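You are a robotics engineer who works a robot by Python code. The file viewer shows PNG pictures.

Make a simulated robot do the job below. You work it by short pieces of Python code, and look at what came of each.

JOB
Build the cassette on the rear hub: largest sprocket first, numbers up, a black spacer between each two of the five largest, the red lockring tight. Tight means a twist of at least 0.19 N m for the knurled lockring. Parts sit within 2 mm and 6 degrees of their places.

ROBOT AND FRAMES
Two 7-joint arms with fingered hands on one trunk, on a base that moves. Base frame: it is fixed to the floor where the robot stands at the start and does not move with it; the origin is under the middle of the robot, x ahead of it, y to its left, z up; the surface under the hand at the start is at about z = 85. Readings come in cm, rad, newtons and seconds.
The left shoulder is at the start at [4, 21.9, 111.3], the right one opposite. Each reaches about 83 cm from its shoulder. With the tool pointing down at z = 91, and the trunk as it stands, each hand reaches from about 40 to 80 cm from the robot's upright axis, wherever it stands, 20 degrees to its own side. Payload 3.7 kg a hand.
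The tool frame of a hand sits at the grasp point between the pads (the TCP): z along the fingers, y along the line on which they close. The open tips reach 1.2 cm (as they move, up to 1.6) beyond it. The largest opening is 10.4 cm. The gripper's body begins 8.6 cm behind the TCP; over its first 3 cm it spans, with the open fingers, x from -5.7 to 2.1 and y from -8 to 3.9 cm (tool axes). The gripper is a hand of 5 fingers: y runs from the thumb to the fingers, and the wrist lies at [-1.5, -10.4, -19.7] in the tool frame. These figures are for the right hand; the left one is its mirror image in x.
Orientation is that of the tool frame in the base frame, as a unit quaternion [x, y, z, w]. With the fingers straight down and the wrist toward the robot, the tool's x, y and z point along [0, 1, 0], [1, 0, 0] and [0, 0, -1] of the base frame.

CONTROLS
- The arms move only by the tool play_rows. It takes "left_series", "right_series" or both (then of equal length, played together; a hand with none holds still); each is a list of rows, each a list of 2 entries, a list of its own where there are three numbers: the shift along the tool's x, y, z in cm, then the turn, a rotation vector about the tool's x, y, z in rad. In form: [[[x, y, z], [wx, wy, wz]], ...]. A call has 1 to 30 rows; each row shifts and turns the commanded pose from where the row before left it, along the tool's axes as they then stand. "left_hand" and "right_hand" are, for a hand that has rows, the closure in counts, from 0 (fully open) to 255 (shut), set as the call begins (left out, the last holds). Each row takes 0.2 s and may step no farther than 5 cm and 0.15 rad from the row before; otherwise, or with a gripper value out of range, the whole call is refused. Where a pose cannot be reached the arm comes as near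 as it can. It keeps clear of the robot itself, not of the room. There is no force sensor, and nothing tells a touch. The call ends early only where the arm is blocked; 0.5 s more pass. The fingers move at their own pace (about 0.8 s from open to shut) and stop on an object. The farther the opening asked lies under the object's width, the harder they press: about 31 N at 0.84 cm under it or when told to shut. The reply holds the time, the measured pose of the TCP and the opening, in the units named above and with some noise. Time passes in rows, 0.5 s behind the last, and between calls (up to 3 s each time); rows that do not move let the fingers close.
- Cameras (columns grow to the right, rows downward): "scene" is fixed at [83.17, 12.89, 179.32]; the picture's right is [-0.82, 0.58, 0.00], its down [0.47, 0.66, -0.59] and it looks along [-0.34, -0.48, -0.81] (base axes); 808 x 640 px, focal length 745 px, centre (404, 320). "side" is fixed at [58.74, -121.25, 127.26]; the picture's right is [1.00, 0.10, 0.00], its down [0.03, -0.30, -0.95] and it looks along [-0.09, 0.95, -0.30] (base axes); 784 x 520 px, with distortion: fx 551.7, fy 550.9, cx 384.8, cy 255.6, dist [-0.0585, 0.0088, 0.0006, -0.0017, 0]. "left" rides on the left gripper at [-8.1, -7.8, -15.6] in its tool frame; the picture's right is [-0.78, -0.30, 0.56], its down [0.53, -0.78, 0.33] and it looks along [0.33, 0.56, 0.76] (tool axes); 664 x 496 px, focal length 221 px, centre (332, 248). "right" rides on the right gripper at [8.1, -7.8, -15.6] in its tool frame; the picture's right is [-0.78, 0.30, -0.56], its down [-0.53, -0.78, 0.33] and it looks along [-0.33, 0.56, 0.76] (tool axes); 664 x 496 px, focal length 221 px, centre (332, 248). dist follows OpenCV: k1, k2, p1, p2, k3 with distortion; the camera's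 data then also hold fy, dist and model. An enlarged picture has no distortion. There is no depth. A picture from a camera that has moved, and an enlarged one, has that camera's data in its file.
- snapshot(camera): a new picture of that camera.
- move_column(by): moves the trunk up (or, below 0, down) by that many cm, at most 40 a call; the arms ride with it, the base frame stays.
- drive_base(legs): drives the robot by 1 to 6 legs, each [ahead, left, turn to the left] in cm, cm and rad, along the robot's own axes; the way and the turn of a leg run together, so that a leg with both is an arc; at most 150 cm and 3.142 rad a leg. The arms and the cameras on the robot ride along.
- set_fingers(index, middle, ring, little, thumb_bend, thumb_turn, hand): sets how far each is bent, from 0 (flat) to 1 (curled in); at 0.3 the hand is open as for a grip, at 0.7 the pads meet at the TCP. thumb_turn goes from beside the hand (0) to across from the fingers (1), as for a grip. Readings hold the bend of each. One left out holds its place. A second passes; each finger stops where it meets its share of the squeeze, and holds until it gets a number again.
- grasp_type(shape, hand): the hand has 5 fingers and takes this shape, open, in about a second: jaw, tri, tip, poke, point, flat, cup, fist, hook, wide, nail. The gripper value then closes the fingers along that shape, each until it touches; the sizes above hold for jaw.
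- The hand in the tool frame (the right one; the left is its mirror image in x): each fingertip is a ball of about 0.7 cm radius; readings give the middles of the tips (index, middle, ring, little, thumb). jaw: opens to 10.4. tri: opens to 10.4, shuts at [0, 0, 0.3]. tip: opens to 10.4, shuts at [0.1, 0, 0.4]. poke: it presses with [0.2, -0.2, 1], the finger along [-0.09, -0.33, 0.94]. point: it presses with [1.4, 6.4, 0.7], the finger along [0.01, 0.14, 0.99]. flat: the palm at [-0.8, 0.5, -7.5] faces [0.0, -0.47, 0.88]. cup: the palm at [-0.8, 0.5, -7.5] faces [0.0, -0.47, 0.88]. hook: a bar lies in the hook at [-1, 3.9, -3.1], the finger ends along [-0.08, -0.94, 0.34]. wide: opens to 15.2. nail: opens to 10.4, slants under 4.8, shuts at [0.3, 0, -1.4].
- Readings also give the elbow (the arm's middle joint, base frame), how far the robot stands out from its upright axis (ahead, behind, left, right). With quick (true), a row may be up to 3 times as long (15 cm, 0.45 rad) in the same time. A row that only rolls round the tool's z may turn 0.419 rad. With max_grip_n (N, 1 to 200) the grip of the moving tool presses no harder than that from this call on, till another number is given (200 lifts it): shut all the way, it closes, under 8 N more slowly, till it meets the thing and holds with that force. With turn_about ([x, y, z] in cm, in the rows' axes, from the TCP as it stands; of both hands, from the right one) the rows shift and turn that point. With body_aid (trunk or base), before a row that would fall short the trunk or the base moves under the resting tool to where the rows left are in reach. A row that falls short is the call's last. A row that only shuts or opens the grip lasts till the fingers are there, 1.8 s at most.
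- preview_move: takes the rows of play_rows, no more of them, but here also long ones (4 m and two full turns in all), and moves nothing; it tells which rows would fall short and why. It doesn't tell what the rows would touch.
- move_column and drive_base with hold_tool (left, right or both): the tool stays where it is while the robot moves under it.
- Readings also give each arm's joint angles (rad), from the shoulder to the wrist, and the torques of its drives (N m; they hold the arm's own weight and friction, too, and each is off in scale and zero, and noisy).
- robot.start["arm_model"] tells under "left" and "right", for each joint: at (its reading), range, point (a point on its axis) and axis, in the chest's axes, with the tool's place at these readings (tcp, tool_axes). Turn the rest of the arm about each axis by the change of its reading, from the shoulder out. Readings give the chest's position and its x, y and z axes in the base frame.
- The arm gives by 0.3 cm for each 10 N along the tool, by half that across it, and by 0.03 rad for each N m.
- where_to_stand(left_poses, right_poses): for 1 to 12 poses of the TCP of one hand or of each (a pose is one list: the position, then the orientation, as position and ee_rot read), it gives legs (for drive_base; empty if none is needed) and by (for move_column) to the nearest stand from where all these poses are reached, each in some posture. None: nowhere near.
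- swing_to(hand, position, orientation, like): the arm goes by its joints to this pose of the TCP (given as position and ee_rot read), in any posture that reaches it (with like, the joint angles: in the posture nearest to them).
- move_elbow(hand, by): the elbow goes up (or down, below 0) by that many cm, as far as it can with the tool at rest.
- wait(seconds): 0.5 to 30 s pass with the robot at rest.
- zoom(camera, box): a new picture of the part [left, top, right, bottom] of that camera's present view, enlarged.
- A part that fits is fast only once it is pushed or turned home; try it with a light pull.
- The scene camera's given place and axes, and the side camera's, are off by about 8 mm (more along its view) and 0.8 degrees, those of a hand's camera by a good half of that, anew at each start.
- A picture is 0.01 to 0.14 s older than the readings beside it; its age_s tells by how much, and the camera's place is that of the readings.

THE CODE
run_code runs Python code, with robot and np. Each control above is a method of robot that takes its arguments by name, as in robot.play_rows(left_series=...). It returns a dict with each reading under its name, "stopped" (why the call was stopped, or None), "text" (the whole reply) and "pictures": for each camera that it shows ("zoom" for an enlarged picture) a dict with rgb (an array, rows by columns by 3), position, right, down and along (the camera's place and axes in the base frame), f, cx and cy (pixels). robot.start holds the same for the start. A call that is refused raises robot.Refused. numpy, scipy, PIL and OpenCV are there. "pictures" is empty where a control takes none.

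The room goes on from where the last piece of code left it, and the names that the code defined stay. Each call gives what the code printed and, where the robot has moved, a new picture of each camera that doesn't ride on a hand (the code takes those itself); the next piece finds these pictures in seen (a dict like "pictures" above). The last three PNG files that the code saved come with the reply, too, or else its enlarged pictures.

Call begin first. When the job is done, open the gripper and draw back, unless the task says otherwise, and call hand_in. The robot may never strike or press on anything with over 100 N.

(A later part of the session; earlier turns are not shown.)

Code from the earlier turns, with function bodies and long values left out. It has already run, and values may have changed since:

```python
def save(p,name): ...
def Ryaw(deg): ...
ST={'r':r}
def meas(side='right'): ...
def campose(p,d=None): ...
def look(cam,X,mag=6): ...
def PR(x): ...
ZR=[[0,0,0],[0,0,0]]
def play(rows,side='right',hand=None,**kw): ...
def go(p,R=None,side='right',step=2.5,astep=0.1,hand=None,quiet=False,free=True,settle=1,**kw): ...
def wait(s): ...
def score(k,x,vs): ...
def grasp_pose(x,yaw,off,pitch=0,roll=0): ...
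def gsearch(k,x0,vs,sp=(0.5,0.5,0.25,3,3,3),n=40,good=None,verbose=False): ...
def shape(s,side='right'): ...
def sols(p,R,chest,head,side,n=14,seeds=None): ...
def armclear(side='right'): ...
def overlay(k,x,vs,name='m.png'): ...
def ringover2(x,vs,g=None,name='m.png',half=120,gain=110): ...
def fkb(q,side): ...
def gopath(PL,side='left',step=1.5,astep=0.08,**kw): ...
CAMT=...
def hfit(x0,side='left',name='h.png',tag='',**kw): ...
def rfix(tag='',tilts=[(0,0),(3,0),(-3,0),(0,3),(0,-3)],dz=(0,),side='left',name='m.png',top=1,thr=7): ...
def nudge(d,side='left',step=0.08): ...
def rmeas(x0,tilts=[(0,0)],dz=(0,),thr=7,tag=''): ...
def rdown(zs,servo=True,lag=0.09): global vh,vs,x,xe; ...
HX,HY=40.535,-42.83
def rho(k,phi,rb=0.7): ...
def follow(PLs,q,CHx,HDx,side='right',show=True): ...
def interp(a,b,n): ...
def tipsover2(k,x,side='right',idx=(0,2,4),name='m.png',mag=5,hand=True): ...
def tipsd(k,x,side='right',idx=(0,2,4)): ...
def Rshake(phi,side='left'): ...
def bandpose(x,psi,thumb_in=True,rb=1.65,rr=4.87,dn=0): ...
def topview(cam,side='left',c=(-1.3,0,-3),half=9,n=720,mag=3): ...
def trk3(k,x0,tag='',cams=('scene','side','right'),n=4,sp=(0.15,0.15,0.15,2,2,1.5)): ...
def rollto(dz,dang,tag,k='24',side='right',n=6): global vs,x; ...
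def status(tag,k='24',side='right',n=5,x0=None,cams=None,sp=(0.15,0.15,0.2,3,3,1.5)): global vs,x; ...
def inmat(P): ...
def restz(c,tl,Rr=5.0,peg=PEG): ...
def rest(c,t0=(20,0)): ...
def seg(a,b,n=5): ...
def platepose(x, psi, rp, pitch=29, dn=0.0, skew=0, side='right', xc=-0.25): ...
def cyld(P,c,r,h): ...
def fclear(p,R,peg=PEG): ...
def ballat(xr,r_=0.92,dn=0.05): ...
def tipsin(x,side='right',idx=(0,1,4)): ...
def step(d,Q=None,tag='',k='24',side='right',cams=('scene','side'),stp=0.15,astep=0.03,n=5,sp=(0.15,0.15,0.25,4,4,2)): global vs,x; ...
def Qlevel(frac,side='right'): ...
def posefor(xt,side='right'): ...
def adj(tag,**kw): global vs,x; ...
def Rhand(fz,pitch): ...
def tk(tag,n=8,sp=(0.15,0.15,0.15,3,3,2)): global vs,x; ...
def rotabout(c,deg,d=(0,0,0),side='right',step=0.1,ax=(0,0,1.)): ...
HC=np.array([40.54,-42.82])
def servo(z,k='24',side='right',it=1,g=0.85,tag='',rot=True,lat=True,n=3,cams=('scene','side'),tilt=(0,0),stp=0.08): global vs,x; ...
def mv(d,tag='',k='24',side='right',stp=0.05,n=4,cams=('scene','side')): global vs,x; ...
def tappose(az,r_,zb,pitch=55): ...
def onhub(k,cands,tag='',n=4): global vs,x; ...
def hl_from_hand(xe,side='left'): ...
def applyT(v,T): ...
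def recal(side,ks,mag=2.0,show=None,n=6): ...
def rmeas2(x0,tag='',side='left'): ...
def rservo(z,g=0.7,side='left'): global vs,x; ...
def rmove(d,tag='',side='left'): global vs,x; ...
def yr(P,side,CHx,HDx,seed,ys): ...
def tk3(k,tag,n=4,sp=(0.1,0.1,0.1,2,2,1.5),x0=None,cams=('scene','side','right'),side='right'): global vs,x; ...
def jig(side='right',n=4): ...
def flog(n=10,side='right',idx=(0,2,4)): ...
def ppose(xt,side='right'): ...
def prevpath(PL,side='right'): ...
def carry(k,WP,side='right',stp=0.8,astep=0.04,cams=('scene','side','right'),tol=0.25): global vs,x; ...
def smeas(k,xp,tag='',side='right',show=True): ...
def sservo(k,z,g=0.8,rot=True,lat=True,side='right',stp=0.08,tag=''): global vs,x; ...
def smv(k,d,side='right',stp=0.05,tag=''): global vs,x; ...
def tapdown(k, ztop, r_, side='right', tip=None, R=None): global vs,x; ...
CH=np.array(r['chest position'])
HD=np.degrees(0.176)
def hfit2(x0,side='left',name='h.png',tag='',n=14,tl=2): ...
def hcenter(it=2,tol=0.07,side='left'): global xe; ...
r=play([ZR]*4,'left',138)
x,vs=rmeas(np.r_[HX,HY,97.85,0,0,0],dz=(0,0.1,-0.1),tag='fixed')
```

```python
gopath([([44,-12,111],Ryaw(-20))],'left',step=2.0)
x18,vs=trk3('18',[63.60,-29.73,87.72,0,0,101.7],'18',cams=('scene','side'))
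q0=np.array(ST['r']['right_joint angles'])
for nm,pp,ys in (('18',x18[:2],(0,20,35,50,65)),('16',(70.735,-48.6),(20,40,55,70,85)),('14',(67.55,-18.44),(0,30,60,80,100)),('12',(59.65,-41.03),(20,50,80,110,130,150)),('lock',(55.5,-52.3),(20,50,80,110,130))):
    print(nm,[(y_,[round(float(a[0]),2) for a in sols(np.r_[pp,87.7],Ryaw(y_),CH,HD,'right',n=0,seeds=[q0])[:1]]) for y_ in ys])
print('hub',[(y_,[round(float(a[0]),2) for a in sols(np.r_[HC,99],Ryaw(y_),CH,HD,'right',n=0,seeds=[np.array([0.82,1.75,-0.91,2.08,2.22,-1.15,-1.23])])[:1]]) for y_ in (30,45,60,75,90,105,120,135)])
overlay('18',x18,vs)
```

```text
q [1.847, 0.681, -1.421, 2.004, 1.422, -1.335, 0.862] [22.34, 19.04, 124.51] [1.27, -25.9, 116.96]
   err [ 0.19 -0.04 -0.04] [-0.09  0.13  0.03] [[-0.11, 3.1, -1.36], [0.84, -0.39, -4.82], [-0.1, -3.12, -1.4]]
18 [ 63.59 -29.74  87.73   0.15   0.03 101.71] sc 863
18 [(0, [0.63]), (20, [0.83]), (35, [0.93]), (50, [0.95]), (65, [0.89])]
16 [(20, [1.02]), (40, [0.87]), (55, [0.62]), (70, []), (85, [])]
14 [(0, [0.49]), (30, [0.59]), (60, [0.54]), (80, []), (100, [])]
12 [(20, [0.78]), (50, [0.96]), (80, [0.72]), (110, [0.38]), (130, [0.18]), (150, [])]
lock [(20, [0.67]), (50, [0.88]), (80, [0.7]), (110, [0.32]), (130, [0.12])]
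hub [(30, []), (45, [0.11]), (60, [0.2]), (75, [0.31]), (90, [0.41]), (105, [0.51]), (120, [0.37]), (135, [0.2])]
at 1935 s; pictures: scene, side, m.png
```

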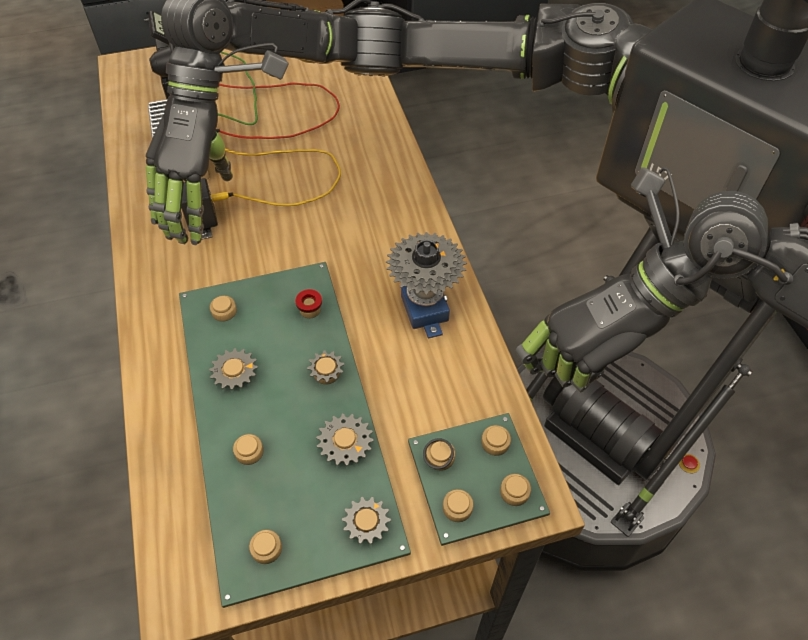

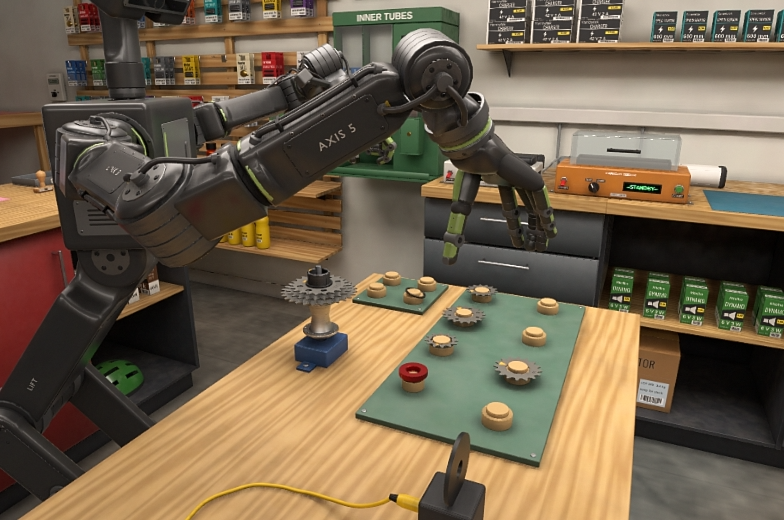

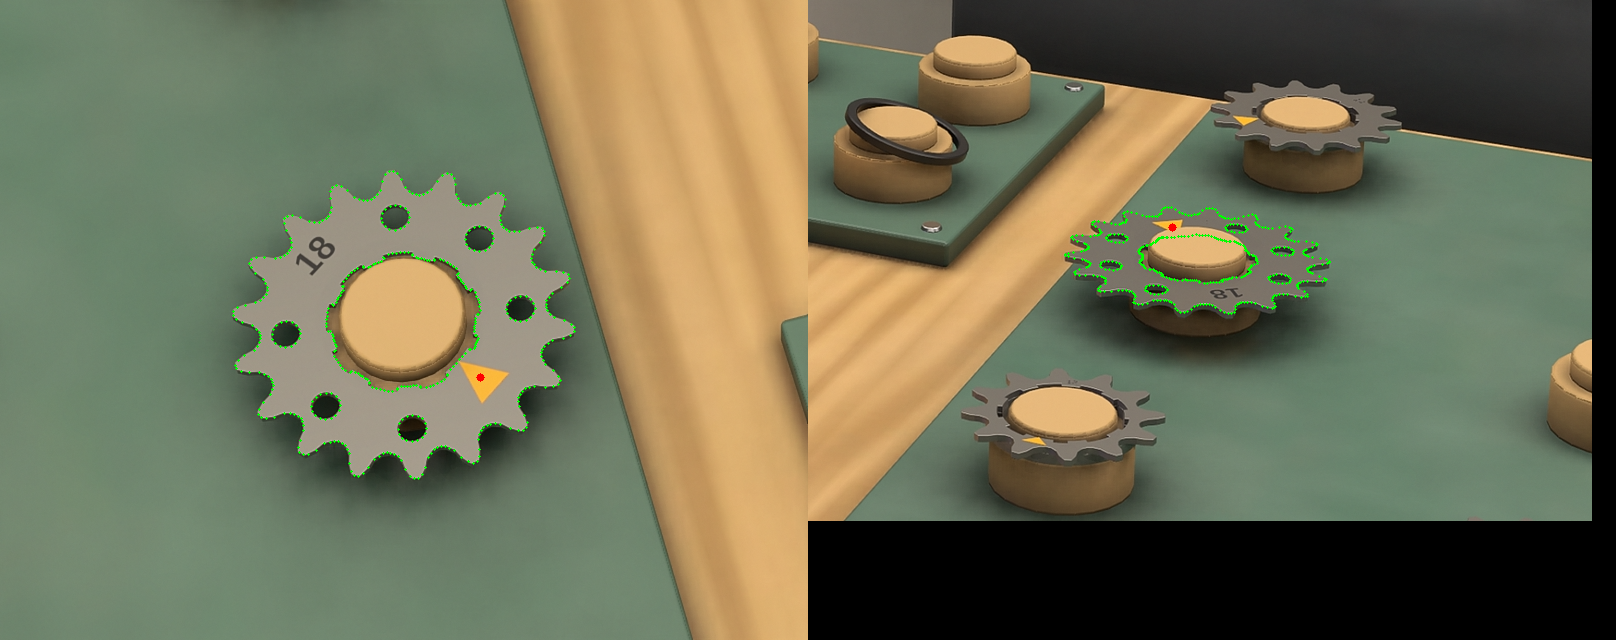

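```python
shape('jaw')
def hrel(k,xw,side='right',n=4):
    # pose of the sprocket in the tool frame from the hand camera alone
    v=look(side,xw[:3],2.8); p,R=meas(side)
    xx=gsearch(k,xw,[v],sp=(0.1,0.1,0.1,1,1,1),n=n); t,Rd=PR(xx)
    o,Rc=campose(v); pos,A=CAMT[side]; tc=Rc.T@(t-o); nc=Rc.T@Rd[:,2]
    return pos+A.T@tc, A.T@nc, score(k,xx,[v])
pg,Rg=grasp_pose(x18,40,(-0.55,0,0.05))
print(prevpath([(pg+[0,0,8],Rg),(pg,Rg)]))
gopath([([65,-40,104],Rg),(pg+[0,0,4],Rg)],'right',step=2.0); print(armclear())
go(pg+[0,0,1.5],Rg,step=0.6); go(pg,Rg,step=0.4,free=False,settle=2)
tipsin(x18,idx=(0,1,2,4)); print(hrel('18',x18),armclear())
tipsover2('18',x18,idx=(0,1,2,4))
```

```text
every row is in reach
right fingertips at the last pose, as now bent (base frame): [[67.2, -25.3, 87.3], [68.5, -26.5, 87.2], [69.5, -27.8, 87.6], [70.4, -29.1, 89.5], [58.7, -33.3, 87.4]]
q [1.107, 0.579, -0.995, 1.442, 1.021, -1.168, 0.185] [35.97, -58.01, 105.34] [1.35, -25.67, 116.93]
   err [ 0.13 -0.02 -0.12] [-0.1  -0.02 -0.04] [[0.59, 5.78, 0.28], [-1.13, 5.93, 0.33], [0.01, -5.88, 0.22]]
([16.4, 10.8], [35.97, -58.01, 105.34])
go right [ 63.241 -29.32   89.278] yaw 40.0 err [-0.06  0.03 -0.16] [-0.15 -0.03 -0.05] q [ 1.06  0.58 -1.    1.43  1.   -1.12  0.18]
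go right [ 63.241 -29.32   87.778] yaw 40.0 err [-0.01 -0.18  0.01] [-0.25  0.02 -0.31] q [ 1.04  0.58 -1.01  1.42  0.98 -1.1   0.18]
     r [5.74 5.85 6.23 6.02] n [-0.15 -0.19  0.15 -0.05] z [87.5  87.45 87.79 87.58] [[0.59, 5.78, 0.28], [-1.13, 5.93, 0.33], [-2.76, 5.9, -0.01], [0.01, -5.88, 0.22]]
(array([-0.016,  0.241,  0.192]), array([ 0.008, -0.002, -1.   ]), np.int64(329)) ([16.2, 8.9], [35.49, -58.1, 103.75])
   tips r [5.74 5.85 6.23 6.02] gap off deg [-1.9  1.   5.9  3.9] n [-0.15 -0.19  0.15 -0.05]
at 1944 s; pictures: scene, side, m.png
```

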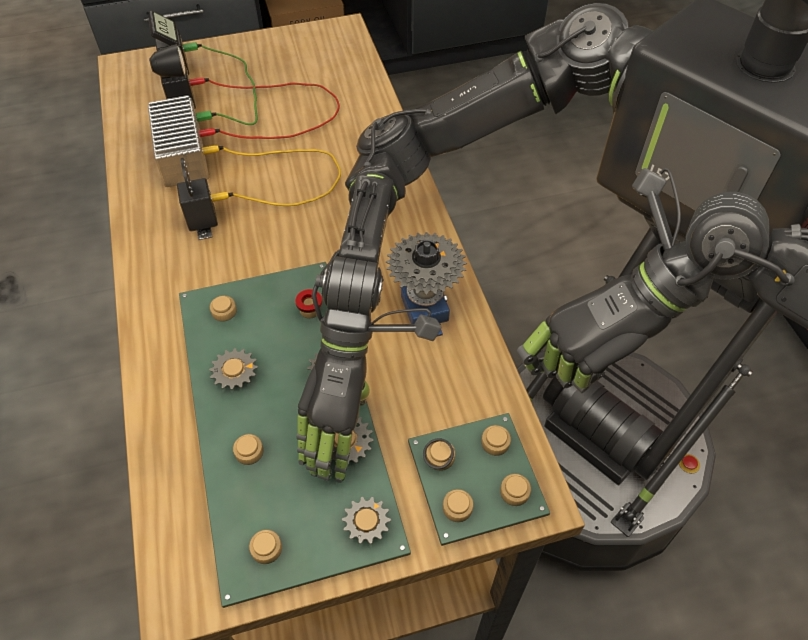

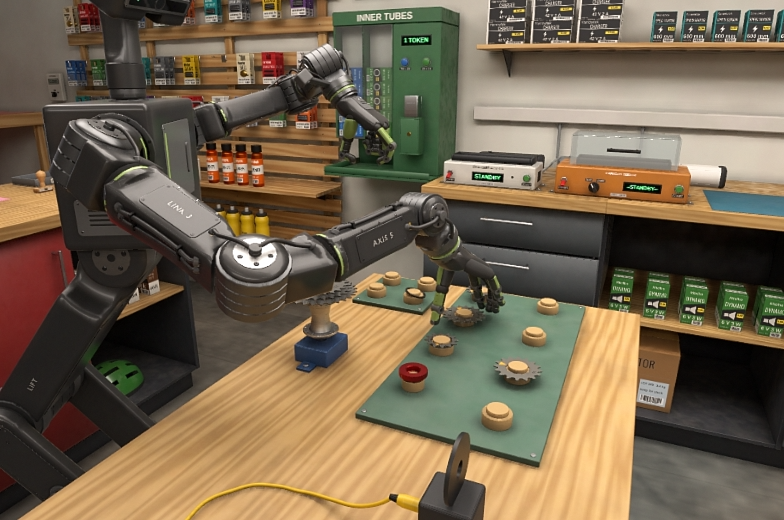

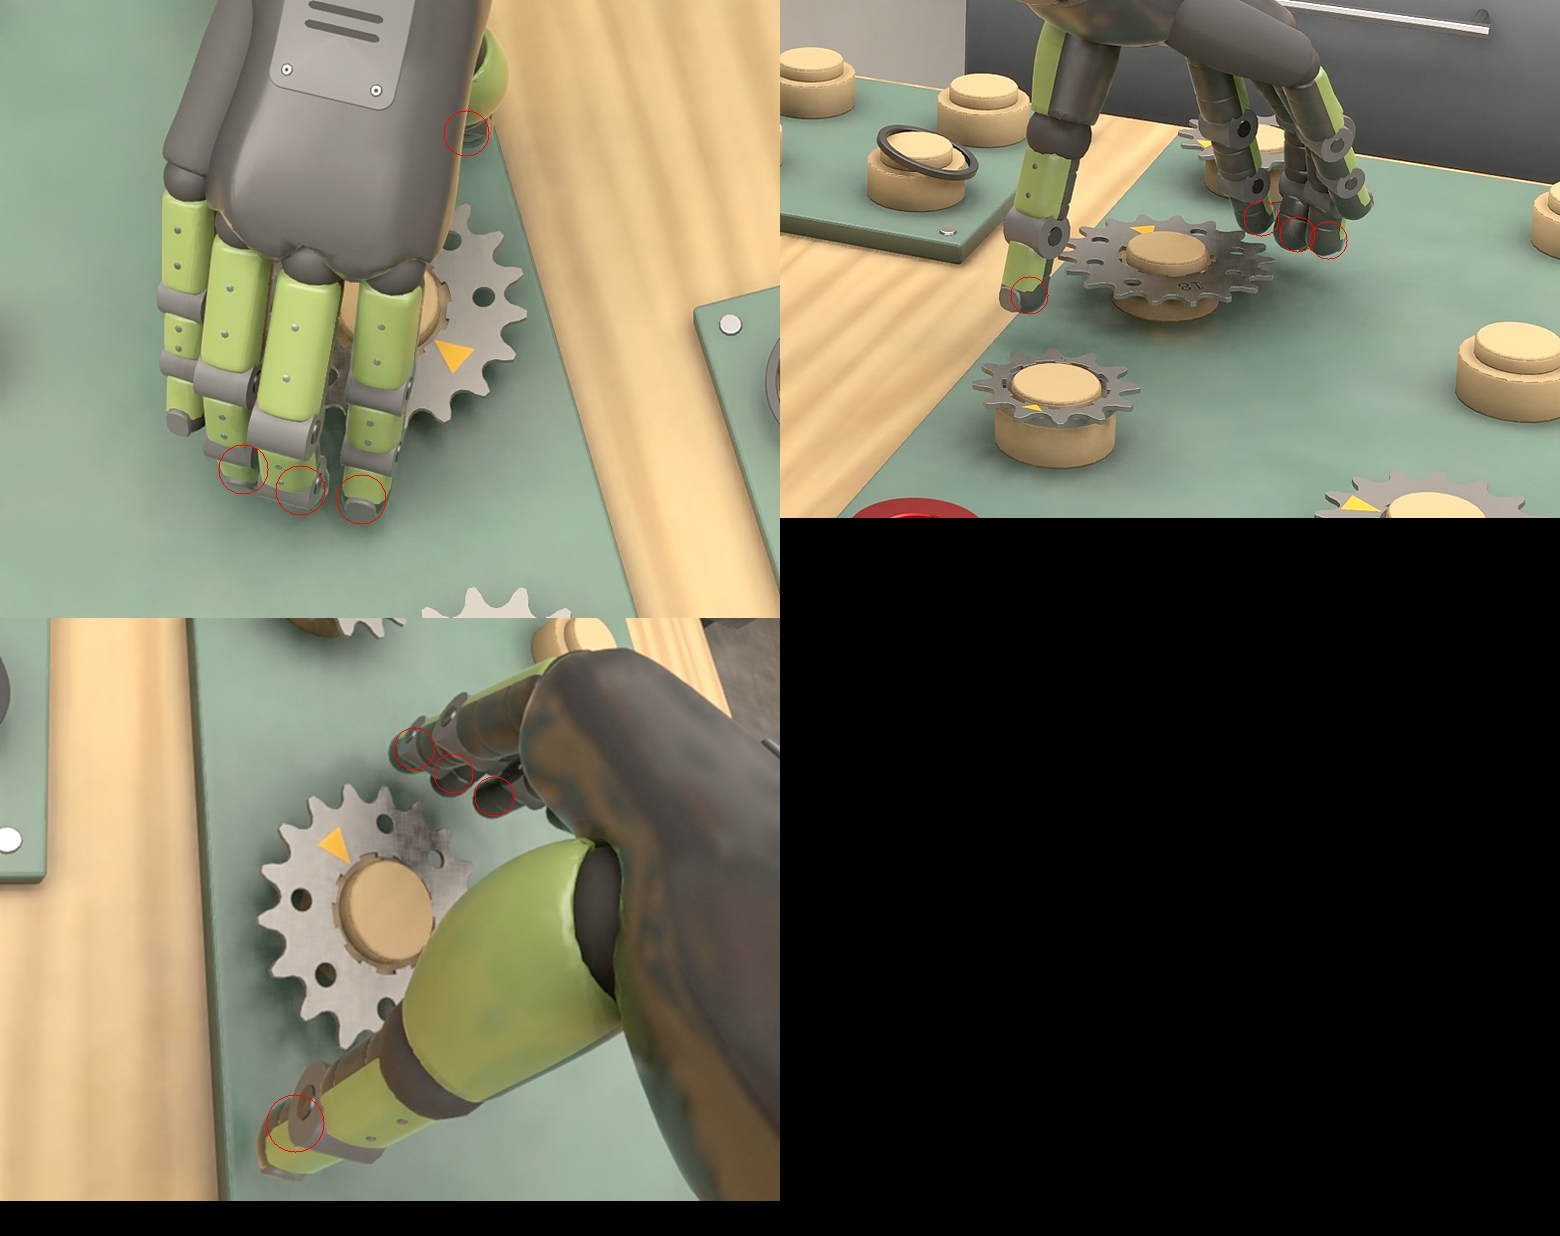

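```python
nudge([0,0.06,-0.06],'right')
r=play([ZR]*8,'right',255,max_grip_n=5)
x,vs=trk3('18',x18,'closed',sp=(0.1,0.1,0.1,2,2,2)); tipsin(x,idx=(0,1,2,4))
nudge([0,0,0.3],'right')
x,vs=trk3('18',x+[0,0,0.3,0,0,0],'lift',sp=(0.1,0.1,0.1,2,2,2)); tipsin(x,idx=(0,1,2,4))
for i in range(4):
    wait(3)
    x,vs=trk3('18',x,'t',sp=(0.1,0.1,0.1,2,2,2)); tipsin(x,idx=(0,1,2,4))
print(hrel('18',x)); overlay('18',x,vs)
```

```text
closed [ 63.6  -29.66  87.73  -0.01  -0.02 101.43] sc 642
     r [4.99 4.47 4.7  4.3 ] n [-0.32 -0.21  0.16 -0.15] z [87.32 87.43 87.8  87.5 ] [[0.57, 5.06, 0.45], [-1.06, 4.62, 0.34], [-2.7, 4.34, -0.03], [0.0, -4.09, 0.29]]
lift [ 63.74 -29.67  87.87  -1.12   0.08 101.61] sc 438
     r [4.97 4.5  4.78 4.28] n [-0.27 -0.19  0.15 -0.24] z [87.43 87.53 87.9  87.59] [[0.57, 5.06, 0.45], [-1.06, 4.62, 0.34], [-2.7, 4.34, -0.03], [0.0, -4.09, 0.29]]
t [ 63.65 -29.68  87.84  -1.37  -0.55 101.45] sc 518
     r [5.03 4.58 4.88 4.2 ] n [-0.26 -0.19  0.14 -0.19] z [87.43 87.55 87.92 87.59] [[0.57, 5.06, 0.45], [-1.06, 4.62, 0.34], [-2.7, 4.34, -0.03], [0.0, -4.09, 0.29]]
t [ 63.65 -29.68  87.84  -1.34  -0.55 101.41] sc 525
     r [5.03 4.58 4.88 4.2 ] n [-0.26 -0.19  0.14 -0.19] z [87.43 87.55 87.92 87.59] [[0.57, 5.06, 0.45], [-1.06, 4.62, 0.34], [-2.7, 4.34, -0.03], [0.0, -4.09, 0.29]]
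t [ 63.65 -29.68  87.84  -1.35  -0.56 101.42] sc 522
     r [5.03 4.58 4.88 4.2 ] n [-0.26 -0.19  0.14 -0.19] z [87.43 87.55 87.92 87.59] [[0.57, 5.06, 0.45], [-1.06, 4.62, 0.34], [-2.7, 4.34, -0.03], [0.0, -4.09, 0.29]]
t [ 63.66 -29.69  87.84  -1.66  -0.73 101.57] sc 514
     r [5.03 4.58 4.87 4.22] n [-0.25 -0.19  0.13 -0.32] z [87.43 87.55 87.92 87.47] [[0.57, 5.06, 0.45], [-1.06, 4.62, 0.34], [-2.7, 4.34, -0.03], [-0.08, -4.11, 0.41]]
(array([-0.012,  0.247,  0.218]), array([ 0.036,  0.006, -1.   ]), np.int64(346))
at 1961 s; pictures: scene, side, m.png
```

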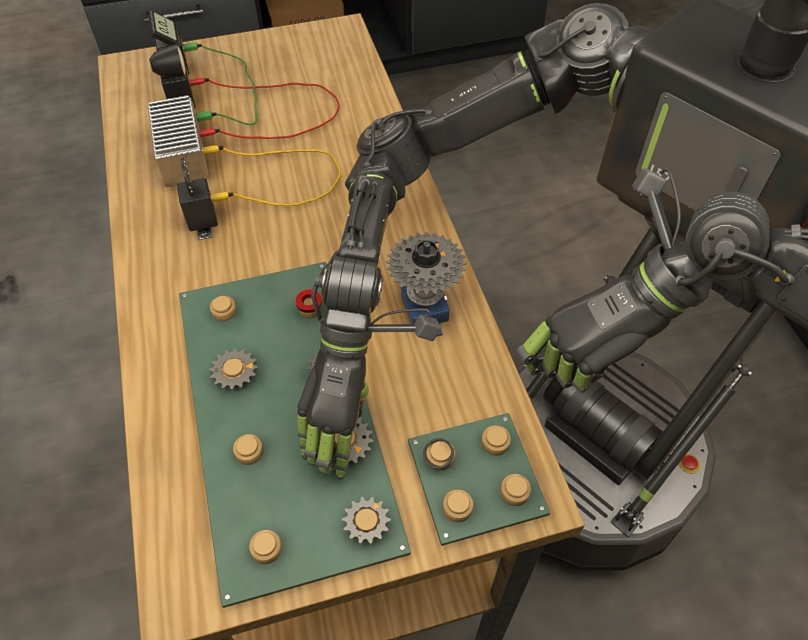

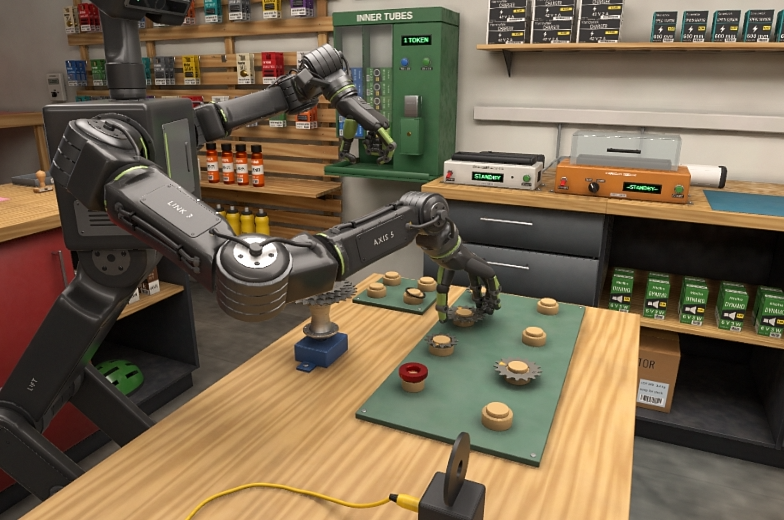

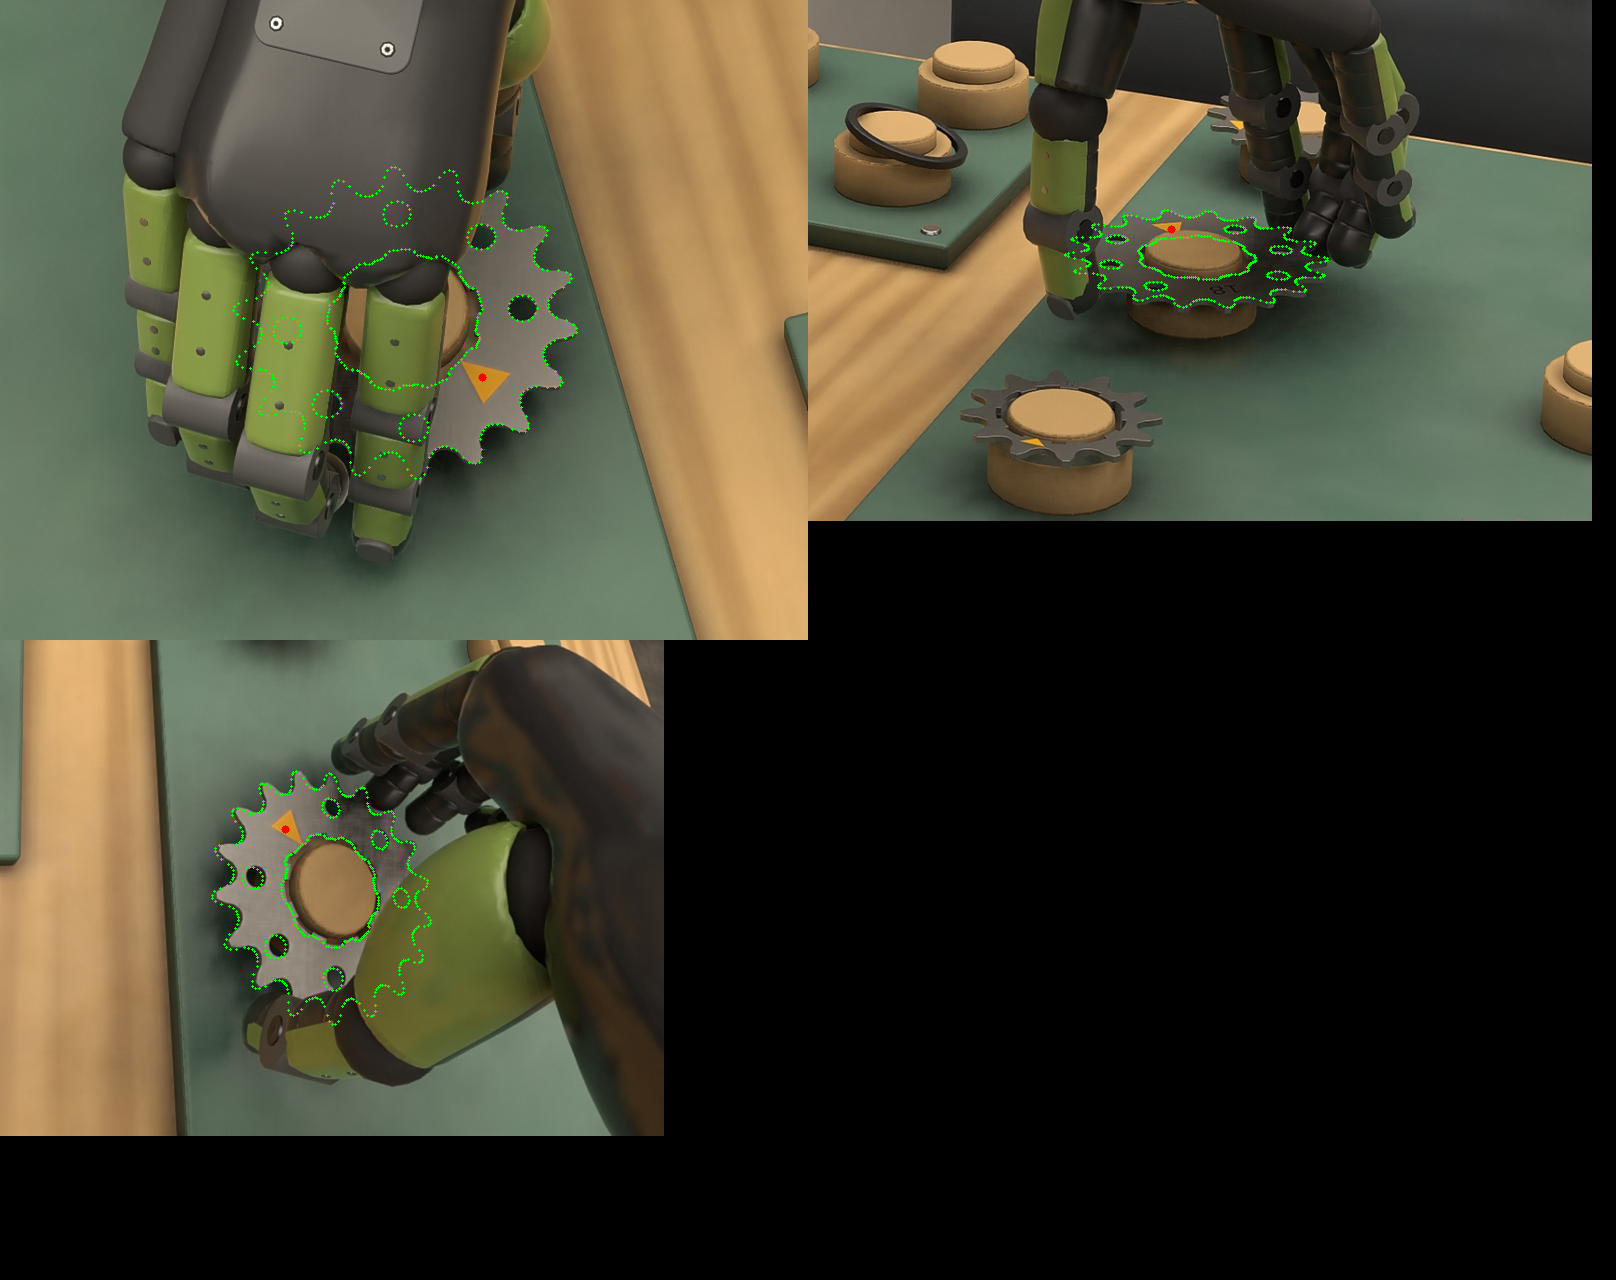

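```python
nudge([0,0,-0.2],'right')
r=play([ZR]*4,'right',0,max_grip_n=200)
x18,vs=trk3('18',x18,'open',sp=(0.1,0.1,0.1,2,2,2)); tipsin(x18,idx=(0,1,2,4))
r=play([ZR]*4,'right',50); print(r['right_width']); tipsin(x18,idx=(0,1,2,4)); print(hrel('18',x18))
tipsover2('18',x18,idx=(0,1,2,4))
```

```text
open [ 63.6  -29.74  87.72   0.23  -0.02 101.86] sc 505
     r [5.71 5.86 6.26 6.08] n [-0.09 -0.14  0.13  0.05] z [87.56 87.51 87.77 87.66] [[0.57, 5.72, 0.3], [-1.06, 5.92, 0.36], [-2.66, 5.94, 0.1], [-0.02, -5.97, 0.19]]
8.35
     r [5.16 4.62 5.33 4.41] n [-0.36 -0.14  0.28 -0.12] z [87.29 87.51 87.92 87.51] [[0.6, 5.15, 0.57], [-1.06, 4.66, 0.36], [-2.68, 4.92, -0.05], [0.07, -4.3, 0.35]]
(array([0.035, 0.175, 0.16 ]), array([ 0.007, -0.003, -1.   ]), np.int64(296))
   tips r [5.16 4.62 5.33 4.41] gap off deg [-0.6  0.1  3.   1.6] n [-0.36 -0.14  0.28 -0.12]
at 1967 s; pictures: scene, side, m.png
```

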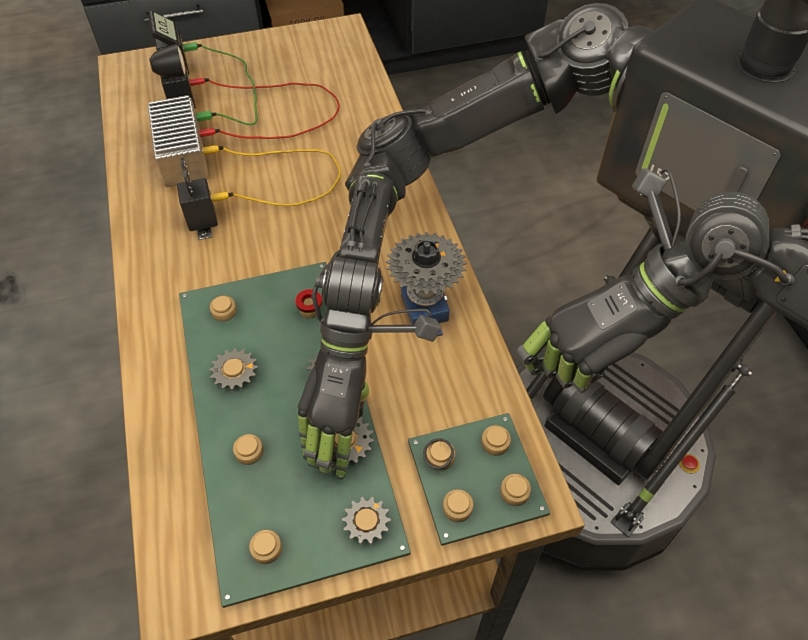

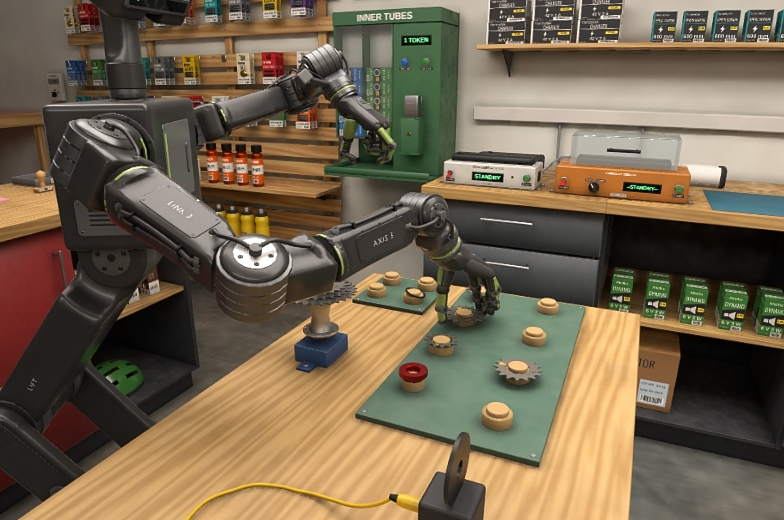

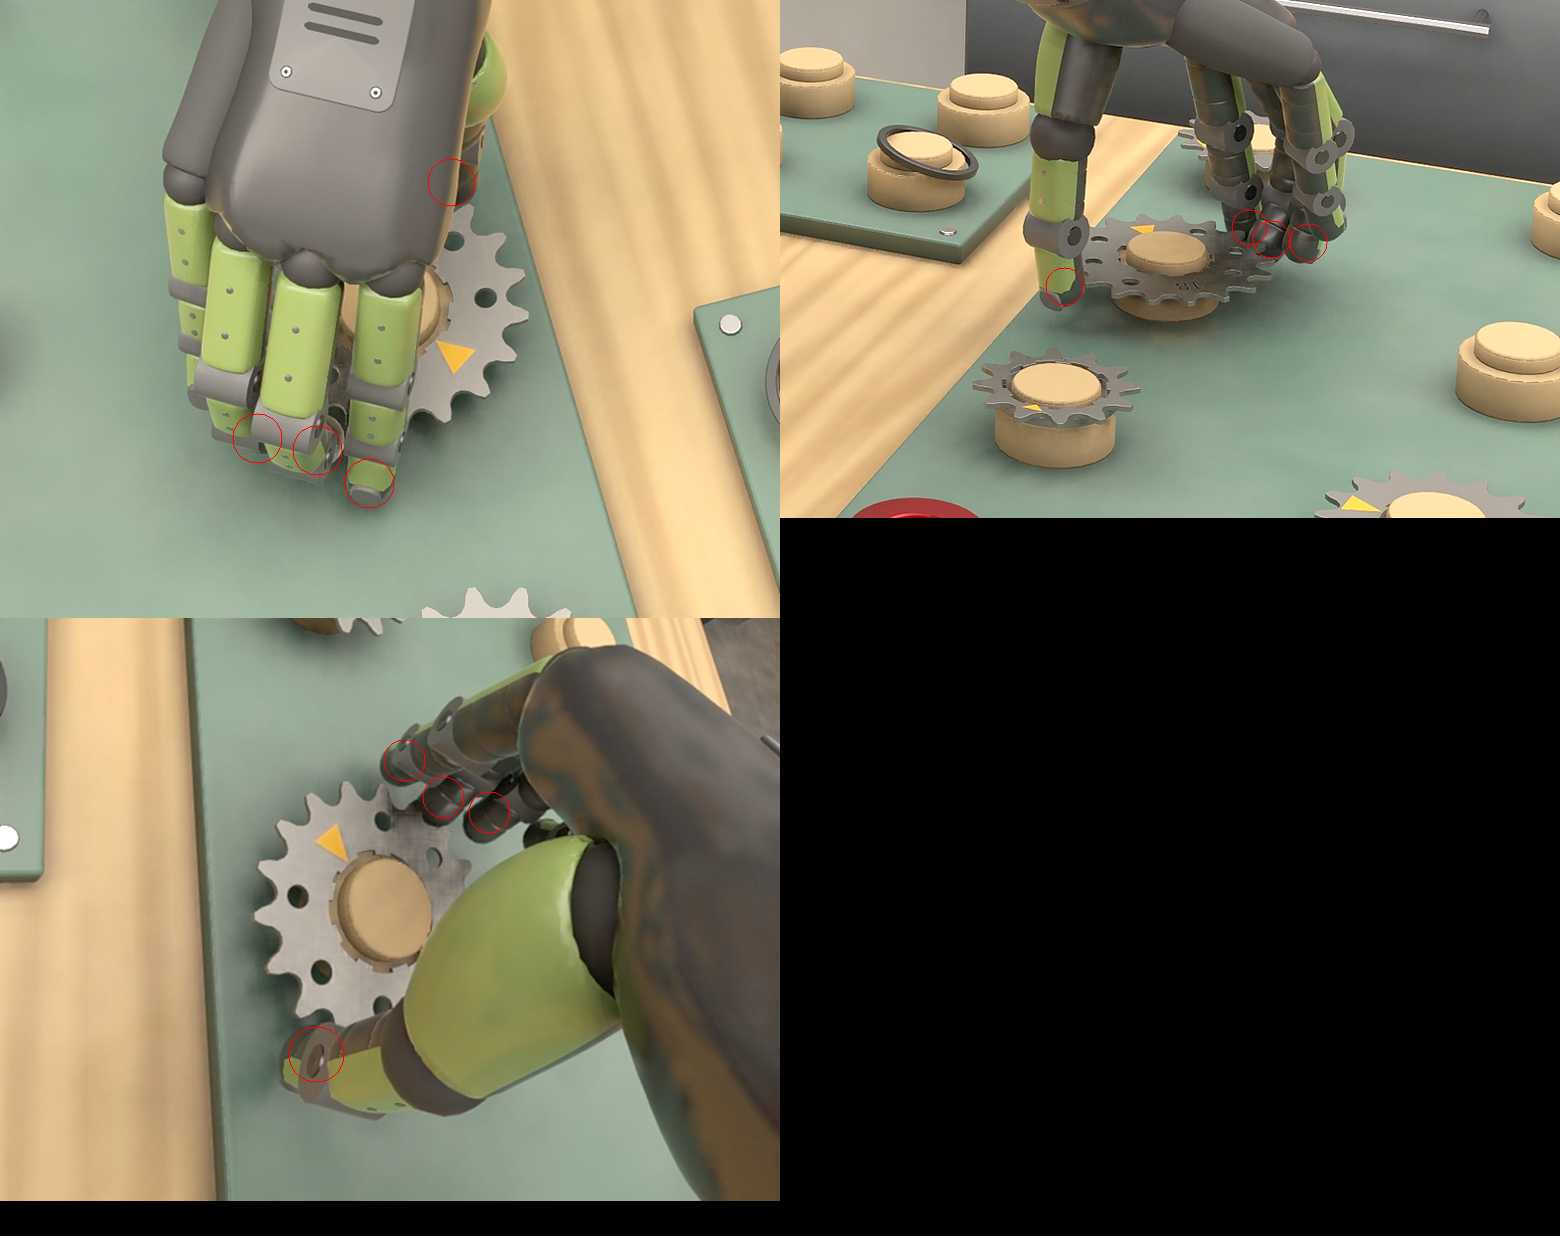

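```python
r=play([ZR]*3,'right',0)
nudge([0,0,3],'right',step=0.6)
for c in (0,20,35,50,65,80,100,120,100,80,65,50,35,20,0,65,0,100):
    r=play([ZR]*3,'right',c); print(c,r['right_width'],np.array(r['right_fingertips'])[[0,1,2,4]].tolist(),r['right_bend'])
save(look('side',x18[:3]+[0,0,5],5),'m.png')
```

```text
0 9.57 [[0.57, 5.85, 0.37], [-1.09, 5.92, 0.36], [-2.74, 5.94, 0.11], [-0.03, -5.96, 0.16]] [0.31, 0.3, 0.3, 0.3, 0.35, 0.97]
20 9.33 [[0.64, 5.57, 0.34], [-1.09, 5.56, 0.37], [-2.73, 5.53, 0.1], [0.03, -5.61, 0.15]] [0.33, 0.33, 0.33, 0.37, 0.35, 0.98]
35 8.69 [[0.59, 4.35, 0.61], [-1.09, 4.79, 0.36], [-2.68, 5.25, 0.08], [-0.03, -3.36, 0.54]] [0.41, 0.38, 0.35, 0.36, 0.38, 0.99]
50 8.48 [[0.63, 4.87, 0.41], [-1.07, 4.97, 0.5], [-2.7, 5.05, 0.1], [0.03, -4.92, 0.35]] [0.38, 0.37, 0.37, 0.38, 0.37, 0.98]
65 7.78 [[0.65, 4.5, 0.43], [-1.12, 4.6, 0.38], [-2.72, 4.62, 0.1], [0.08, -4.68, 0.32]] [0.41, 0.4, 0.4, 0.4, 0.39, 0.99]
80 7.07 [[0.63, 4.2, 0.41], [-1.04, 4.3, 0.35], [-2.72, 4.37, 0.1], [0.03, -4.36, 0.26]] [0.43, 0.43, 0.42, 0.43, 0.44, 0.99]
100 6.53 [[0.67, 3.75, 0.44], [-1.11, 3.93, 0.4], [-2.69, 3.98, 0.13], [0.0, -3.91, 0.33]] [0.46, 0.46, 0.45, 0.46, 0.44, 0.99]
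120 5.49 [[0.57, 3.39, 0.43], [-1.15, 3.45, 0.38], [-2.7, 3.53, 0.12], [0.02, -3.56, 0.31]] [0.49, 0.49, 0.49, 0.49, 0.49, 1.0]
100 6.39 [[0.57, 3.82, 0.43], [-1.11, 3.88, 0.39], [-2.69, 3.83, 0.11], [0.0, -3.97, 0.33]] [0.46, 0.46, 0.46, 0.46, 0.46, 0.99]
80 7.11 [[0.53, 4.15, 0.38], [-1.1, 4.2, 0.42], [-2.68, 4.36, 0.07], [-0.02, -4.33, 0.31]] [0.43, 0.43, 0.42, 0.43, 0.43, 0.99]
65 7.77 [[0.63, 4.49, 0.44], [-1.05, 4.61, 0.39], [-2.73, 4.58, 0.09], [0.02, -4.63, 0.21]] [0.4, 0.41, 0.4, 0.4, 0.4, 0.99]
50 8.41 [[0.57, 4.92, 0.37], [-1.11, 4.89, 0.39], [-2.7, 4.85, 0.1], [-0.06, -5.1, 0.3]] [0.38, 0.38, 0.38, 0.4, 0.38, 0.99]
35 8.95 [[0.64, 5.22, 0.39], [-1.17, 5.18, 0.49], [-2.75, 5.23, 0.02], [0.02, -5.25, 0.23]] [0.36, 0.36, 0.36, 0.35, 0.35, 0.98]
20 9.59 [[0.63, 5.5, 0.4], [-1.06, 5.47, 0.38], [-2.74, 5.61, 0.13], [-0.03, -5.65, 0.32]] [0.33, 0.33, 0.33, 0.33, 0.33, 0.98]
0 10.14 [[0.6, 5.7, 0.27], [-1.15, 5.79, 0.35], [-2.76, 5.93, 0.2], [0.01, -6.06, 0.21]] [0.31, 0.3, 0.3, 0.33, 0.31, 0.97]
65 7.56 [[0.52, 4.63, 0.34], [-1.13, 4.54, 0.39], [-2.65, 4.61, -0.03], [0.03, -4.58, 0.37]] [0.4, 0.4, 0.4, 0.4, 0.42, 0.99]
0 10.15 [[0.6, 5.8, 0.26], [-1.06, 5.88, 0.37], [-2.68, 5.94, -0.02], [-0.08, -5.96, 0.3]] [0.31, 0.3, 0.3, 0.3, 0.3, 0.97]
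100 6.33 [[0.56, 3.92, 0.44], [-1.06, 3.9, 0.4], [-2.81, 3.83, 0.03], [0.01, -3.97, 0.3]] [0.46, 0.46, 0.46, 0.49, 0.46, 0.99]
at 1995 s; pictures: scene, side, m.png
```

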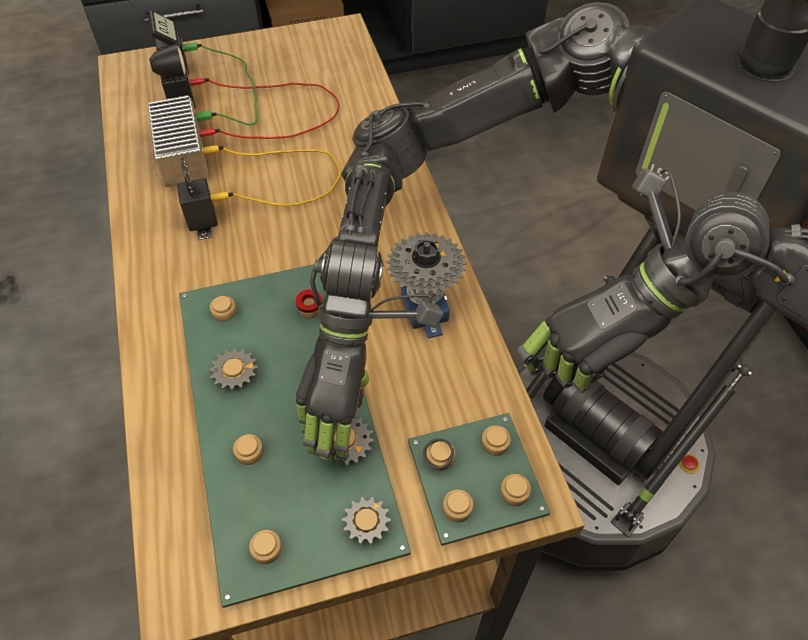

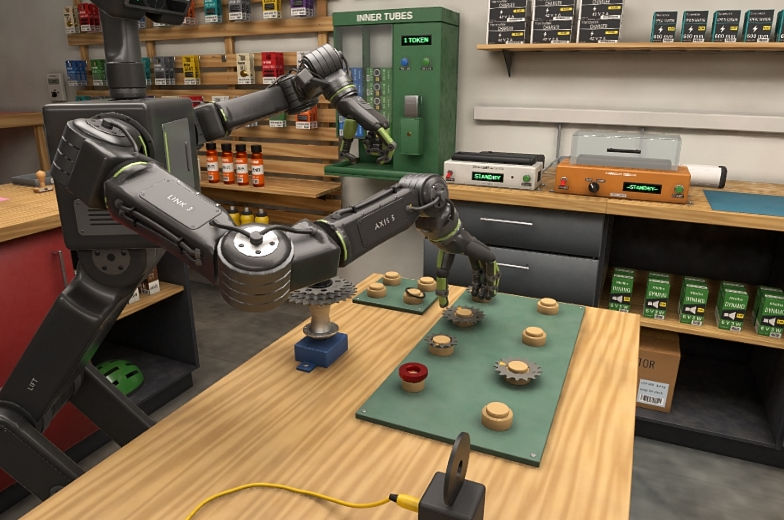

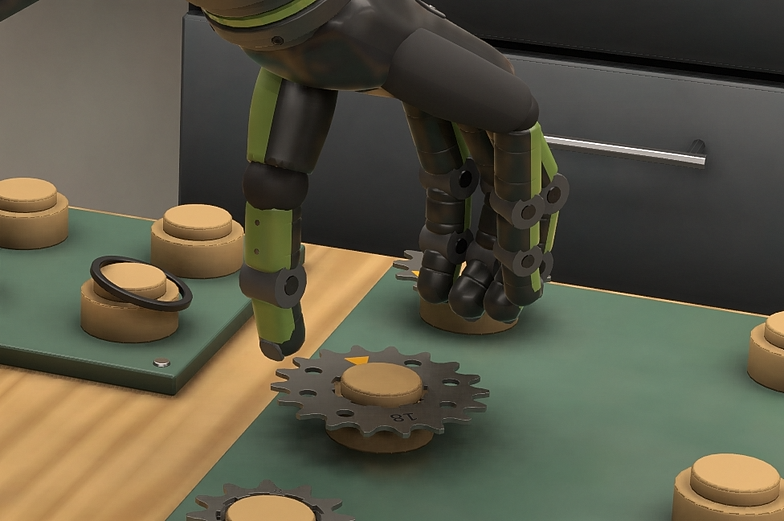

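```python
r=play([ZR]*4,'right',58); wait(1); print(ST['r']['right_fingertips'])
pg,Rg=grasp_pose(x18,40,(-0.55,-0.05,-0.02))
go(pg+[0,0,1.4],Rg,step=0.6); tipsin(x18,idx=(0,1,2,4))
go(pg,Rg,step=0.3,free=False,settle=2); tipsin(x18,idx=(0,1,2,4)); print(hrel('18',x18))
r=play([ZR]*8,'right',255,max_grip_n=5)
x,vs=trk3('18',x18,'closed',sp=(0.1,0.1,0.1,2,2,2)); tipsin(x,idx=(0,1,2,4))
nudge([0,0,0.35],'right')
x,vs=trk3('18',x+[0,0,0.3,0,0,0],'lift',sp=(0.1,0.1,0.1,2,2,2)); tipsin(x,idx=(0,1,2,4))
for i in range(3):
    wait(3)
    x,vs=trk3('18',x,'t',sp=(0.1,0.1,0.1,2,2,2)); tipsin(x,idx=(0,1,2,4))
print(hrel('18',x)); overlay('18',x,vs)
```

```text
[[0.51, 4.75, 0.4], [-1.04, 4.69, 0.37], [-2.78, 4.81, -0.03], [-4.3, 4.83, -1.49], [0.0, -4.79, 0.44]]
go right [ 63.283 -29.287  89.104] yaw 40.0 err [-0.03 -0.18  0.02] [-0.38 -0.03 -0.16] q [ 1.07  0.58 -1.01  1.43  1.   -1.11  0.18]
     r [4.75 4.64 5.27 4.9 ] n [1.07 1.1  1.51 1.06] z [88.71 88.75 89.15 88.68] [[0.51, 4.75, 0.4], [-1.04, 4.69, 0.37], [-2.78, 4.81, -0.03], [0.0, -4.79, 0.44]]
go right [ 63.283 -29.287  87.704] yaw 40.0 err [ 0.05 -0.02 -0.12] [-0.12 -0.02  0.1 ] q [ 1.04  0.58 -1.02  1.41  0.99 -1.08  0.17]
     r [4.93 4.79 5.39 4.75] n [-0.46 -0.43 -0.02 -0.49] z [87.19 87.22 87.62 87.13] [[0.51, 4.75, 0.4], [-1.04, 4.69, 0.37], [-2.78, 4.81, -0.03], [0.0, -4.79, 0.44]]
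(array([0.018, 0.152, 0.032]), array([ 0.008, -0.   , -1.   ]), np.int64(319))
closed [ 63.43 -29.85  87.79   2.06   0.51 100.37] sc 503
     r [4.49 4.66 4.74 4.03] n [-0.72 -0.62 -0.21 -0.37] z [87.09 87.14 87.48 87.28] [[0.57, 4.1, 0.45], [-1.11, 4.34, 0.4], [-2.73, 3.89, 0.05], [0.03, -4.28, 0.24]]
lift [ 63.46 -29.82  88.23   2.41   1.14 100.37] sc 695
     r [4.24 4.42 4.54 4.28] n [-0.62 -0.5  -0.07 -0.3 ] z [87.61 87.66 88.   87.8 ] [[0.57, 4.1, 0.45], [-1.11, 4.34, 0.4], [-2.73, 3.89, 0.05], [0.03, -4.28, 0.24]]
t [ 63.45 -29.82  88.19   0.34   0.17 100.26] sc 683
     r [4.26 4.44 4.4  4.26] n [-0.51 -0.45 -0.02 -0.29] z [87.61 87.65 88.08 87.81] [[0.57, 4.1, 0.45], [-1.11, 4.34, 0.4], [-2.68, 3.74, -0.03], [0.03, -4.28, 0.24]]
t [ 63.47 -29.85  88.13   1.73  -0.6  101.03] sc 693
     r [4.26 4.35 4.49 4.25] n [-0.58 -0.52 -0.05 -0.26] z [87.6  87.63 88.06 87.68] [[0.57, 4.1, 0.45], [-0.95, 4.29, 0.41], [-2.8, 3.8, -0.02], [-0.07, -4.27, 0.36]]
t [ 63.45 -29.82  88.15   1.41  -0.59 100.18] sc 690
     r [4.25 4.34 4.47 4.29] n [-0.58 -0.51 -0.07 -0.24] z [87.6  87.64 88.06 87.73] [[0.57, 4.1, 0.45], [-1.06, 4.26, 0.4], [-2.66, 3.84, -0.02], [0.04, -4.3, 0.31]]
(array([-0.012, -0.042, -0.014]), array([-0.002, -0.026, -1.   ]), np.int64(323))
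at 2013 s; pictures: scene, side, m.png
```

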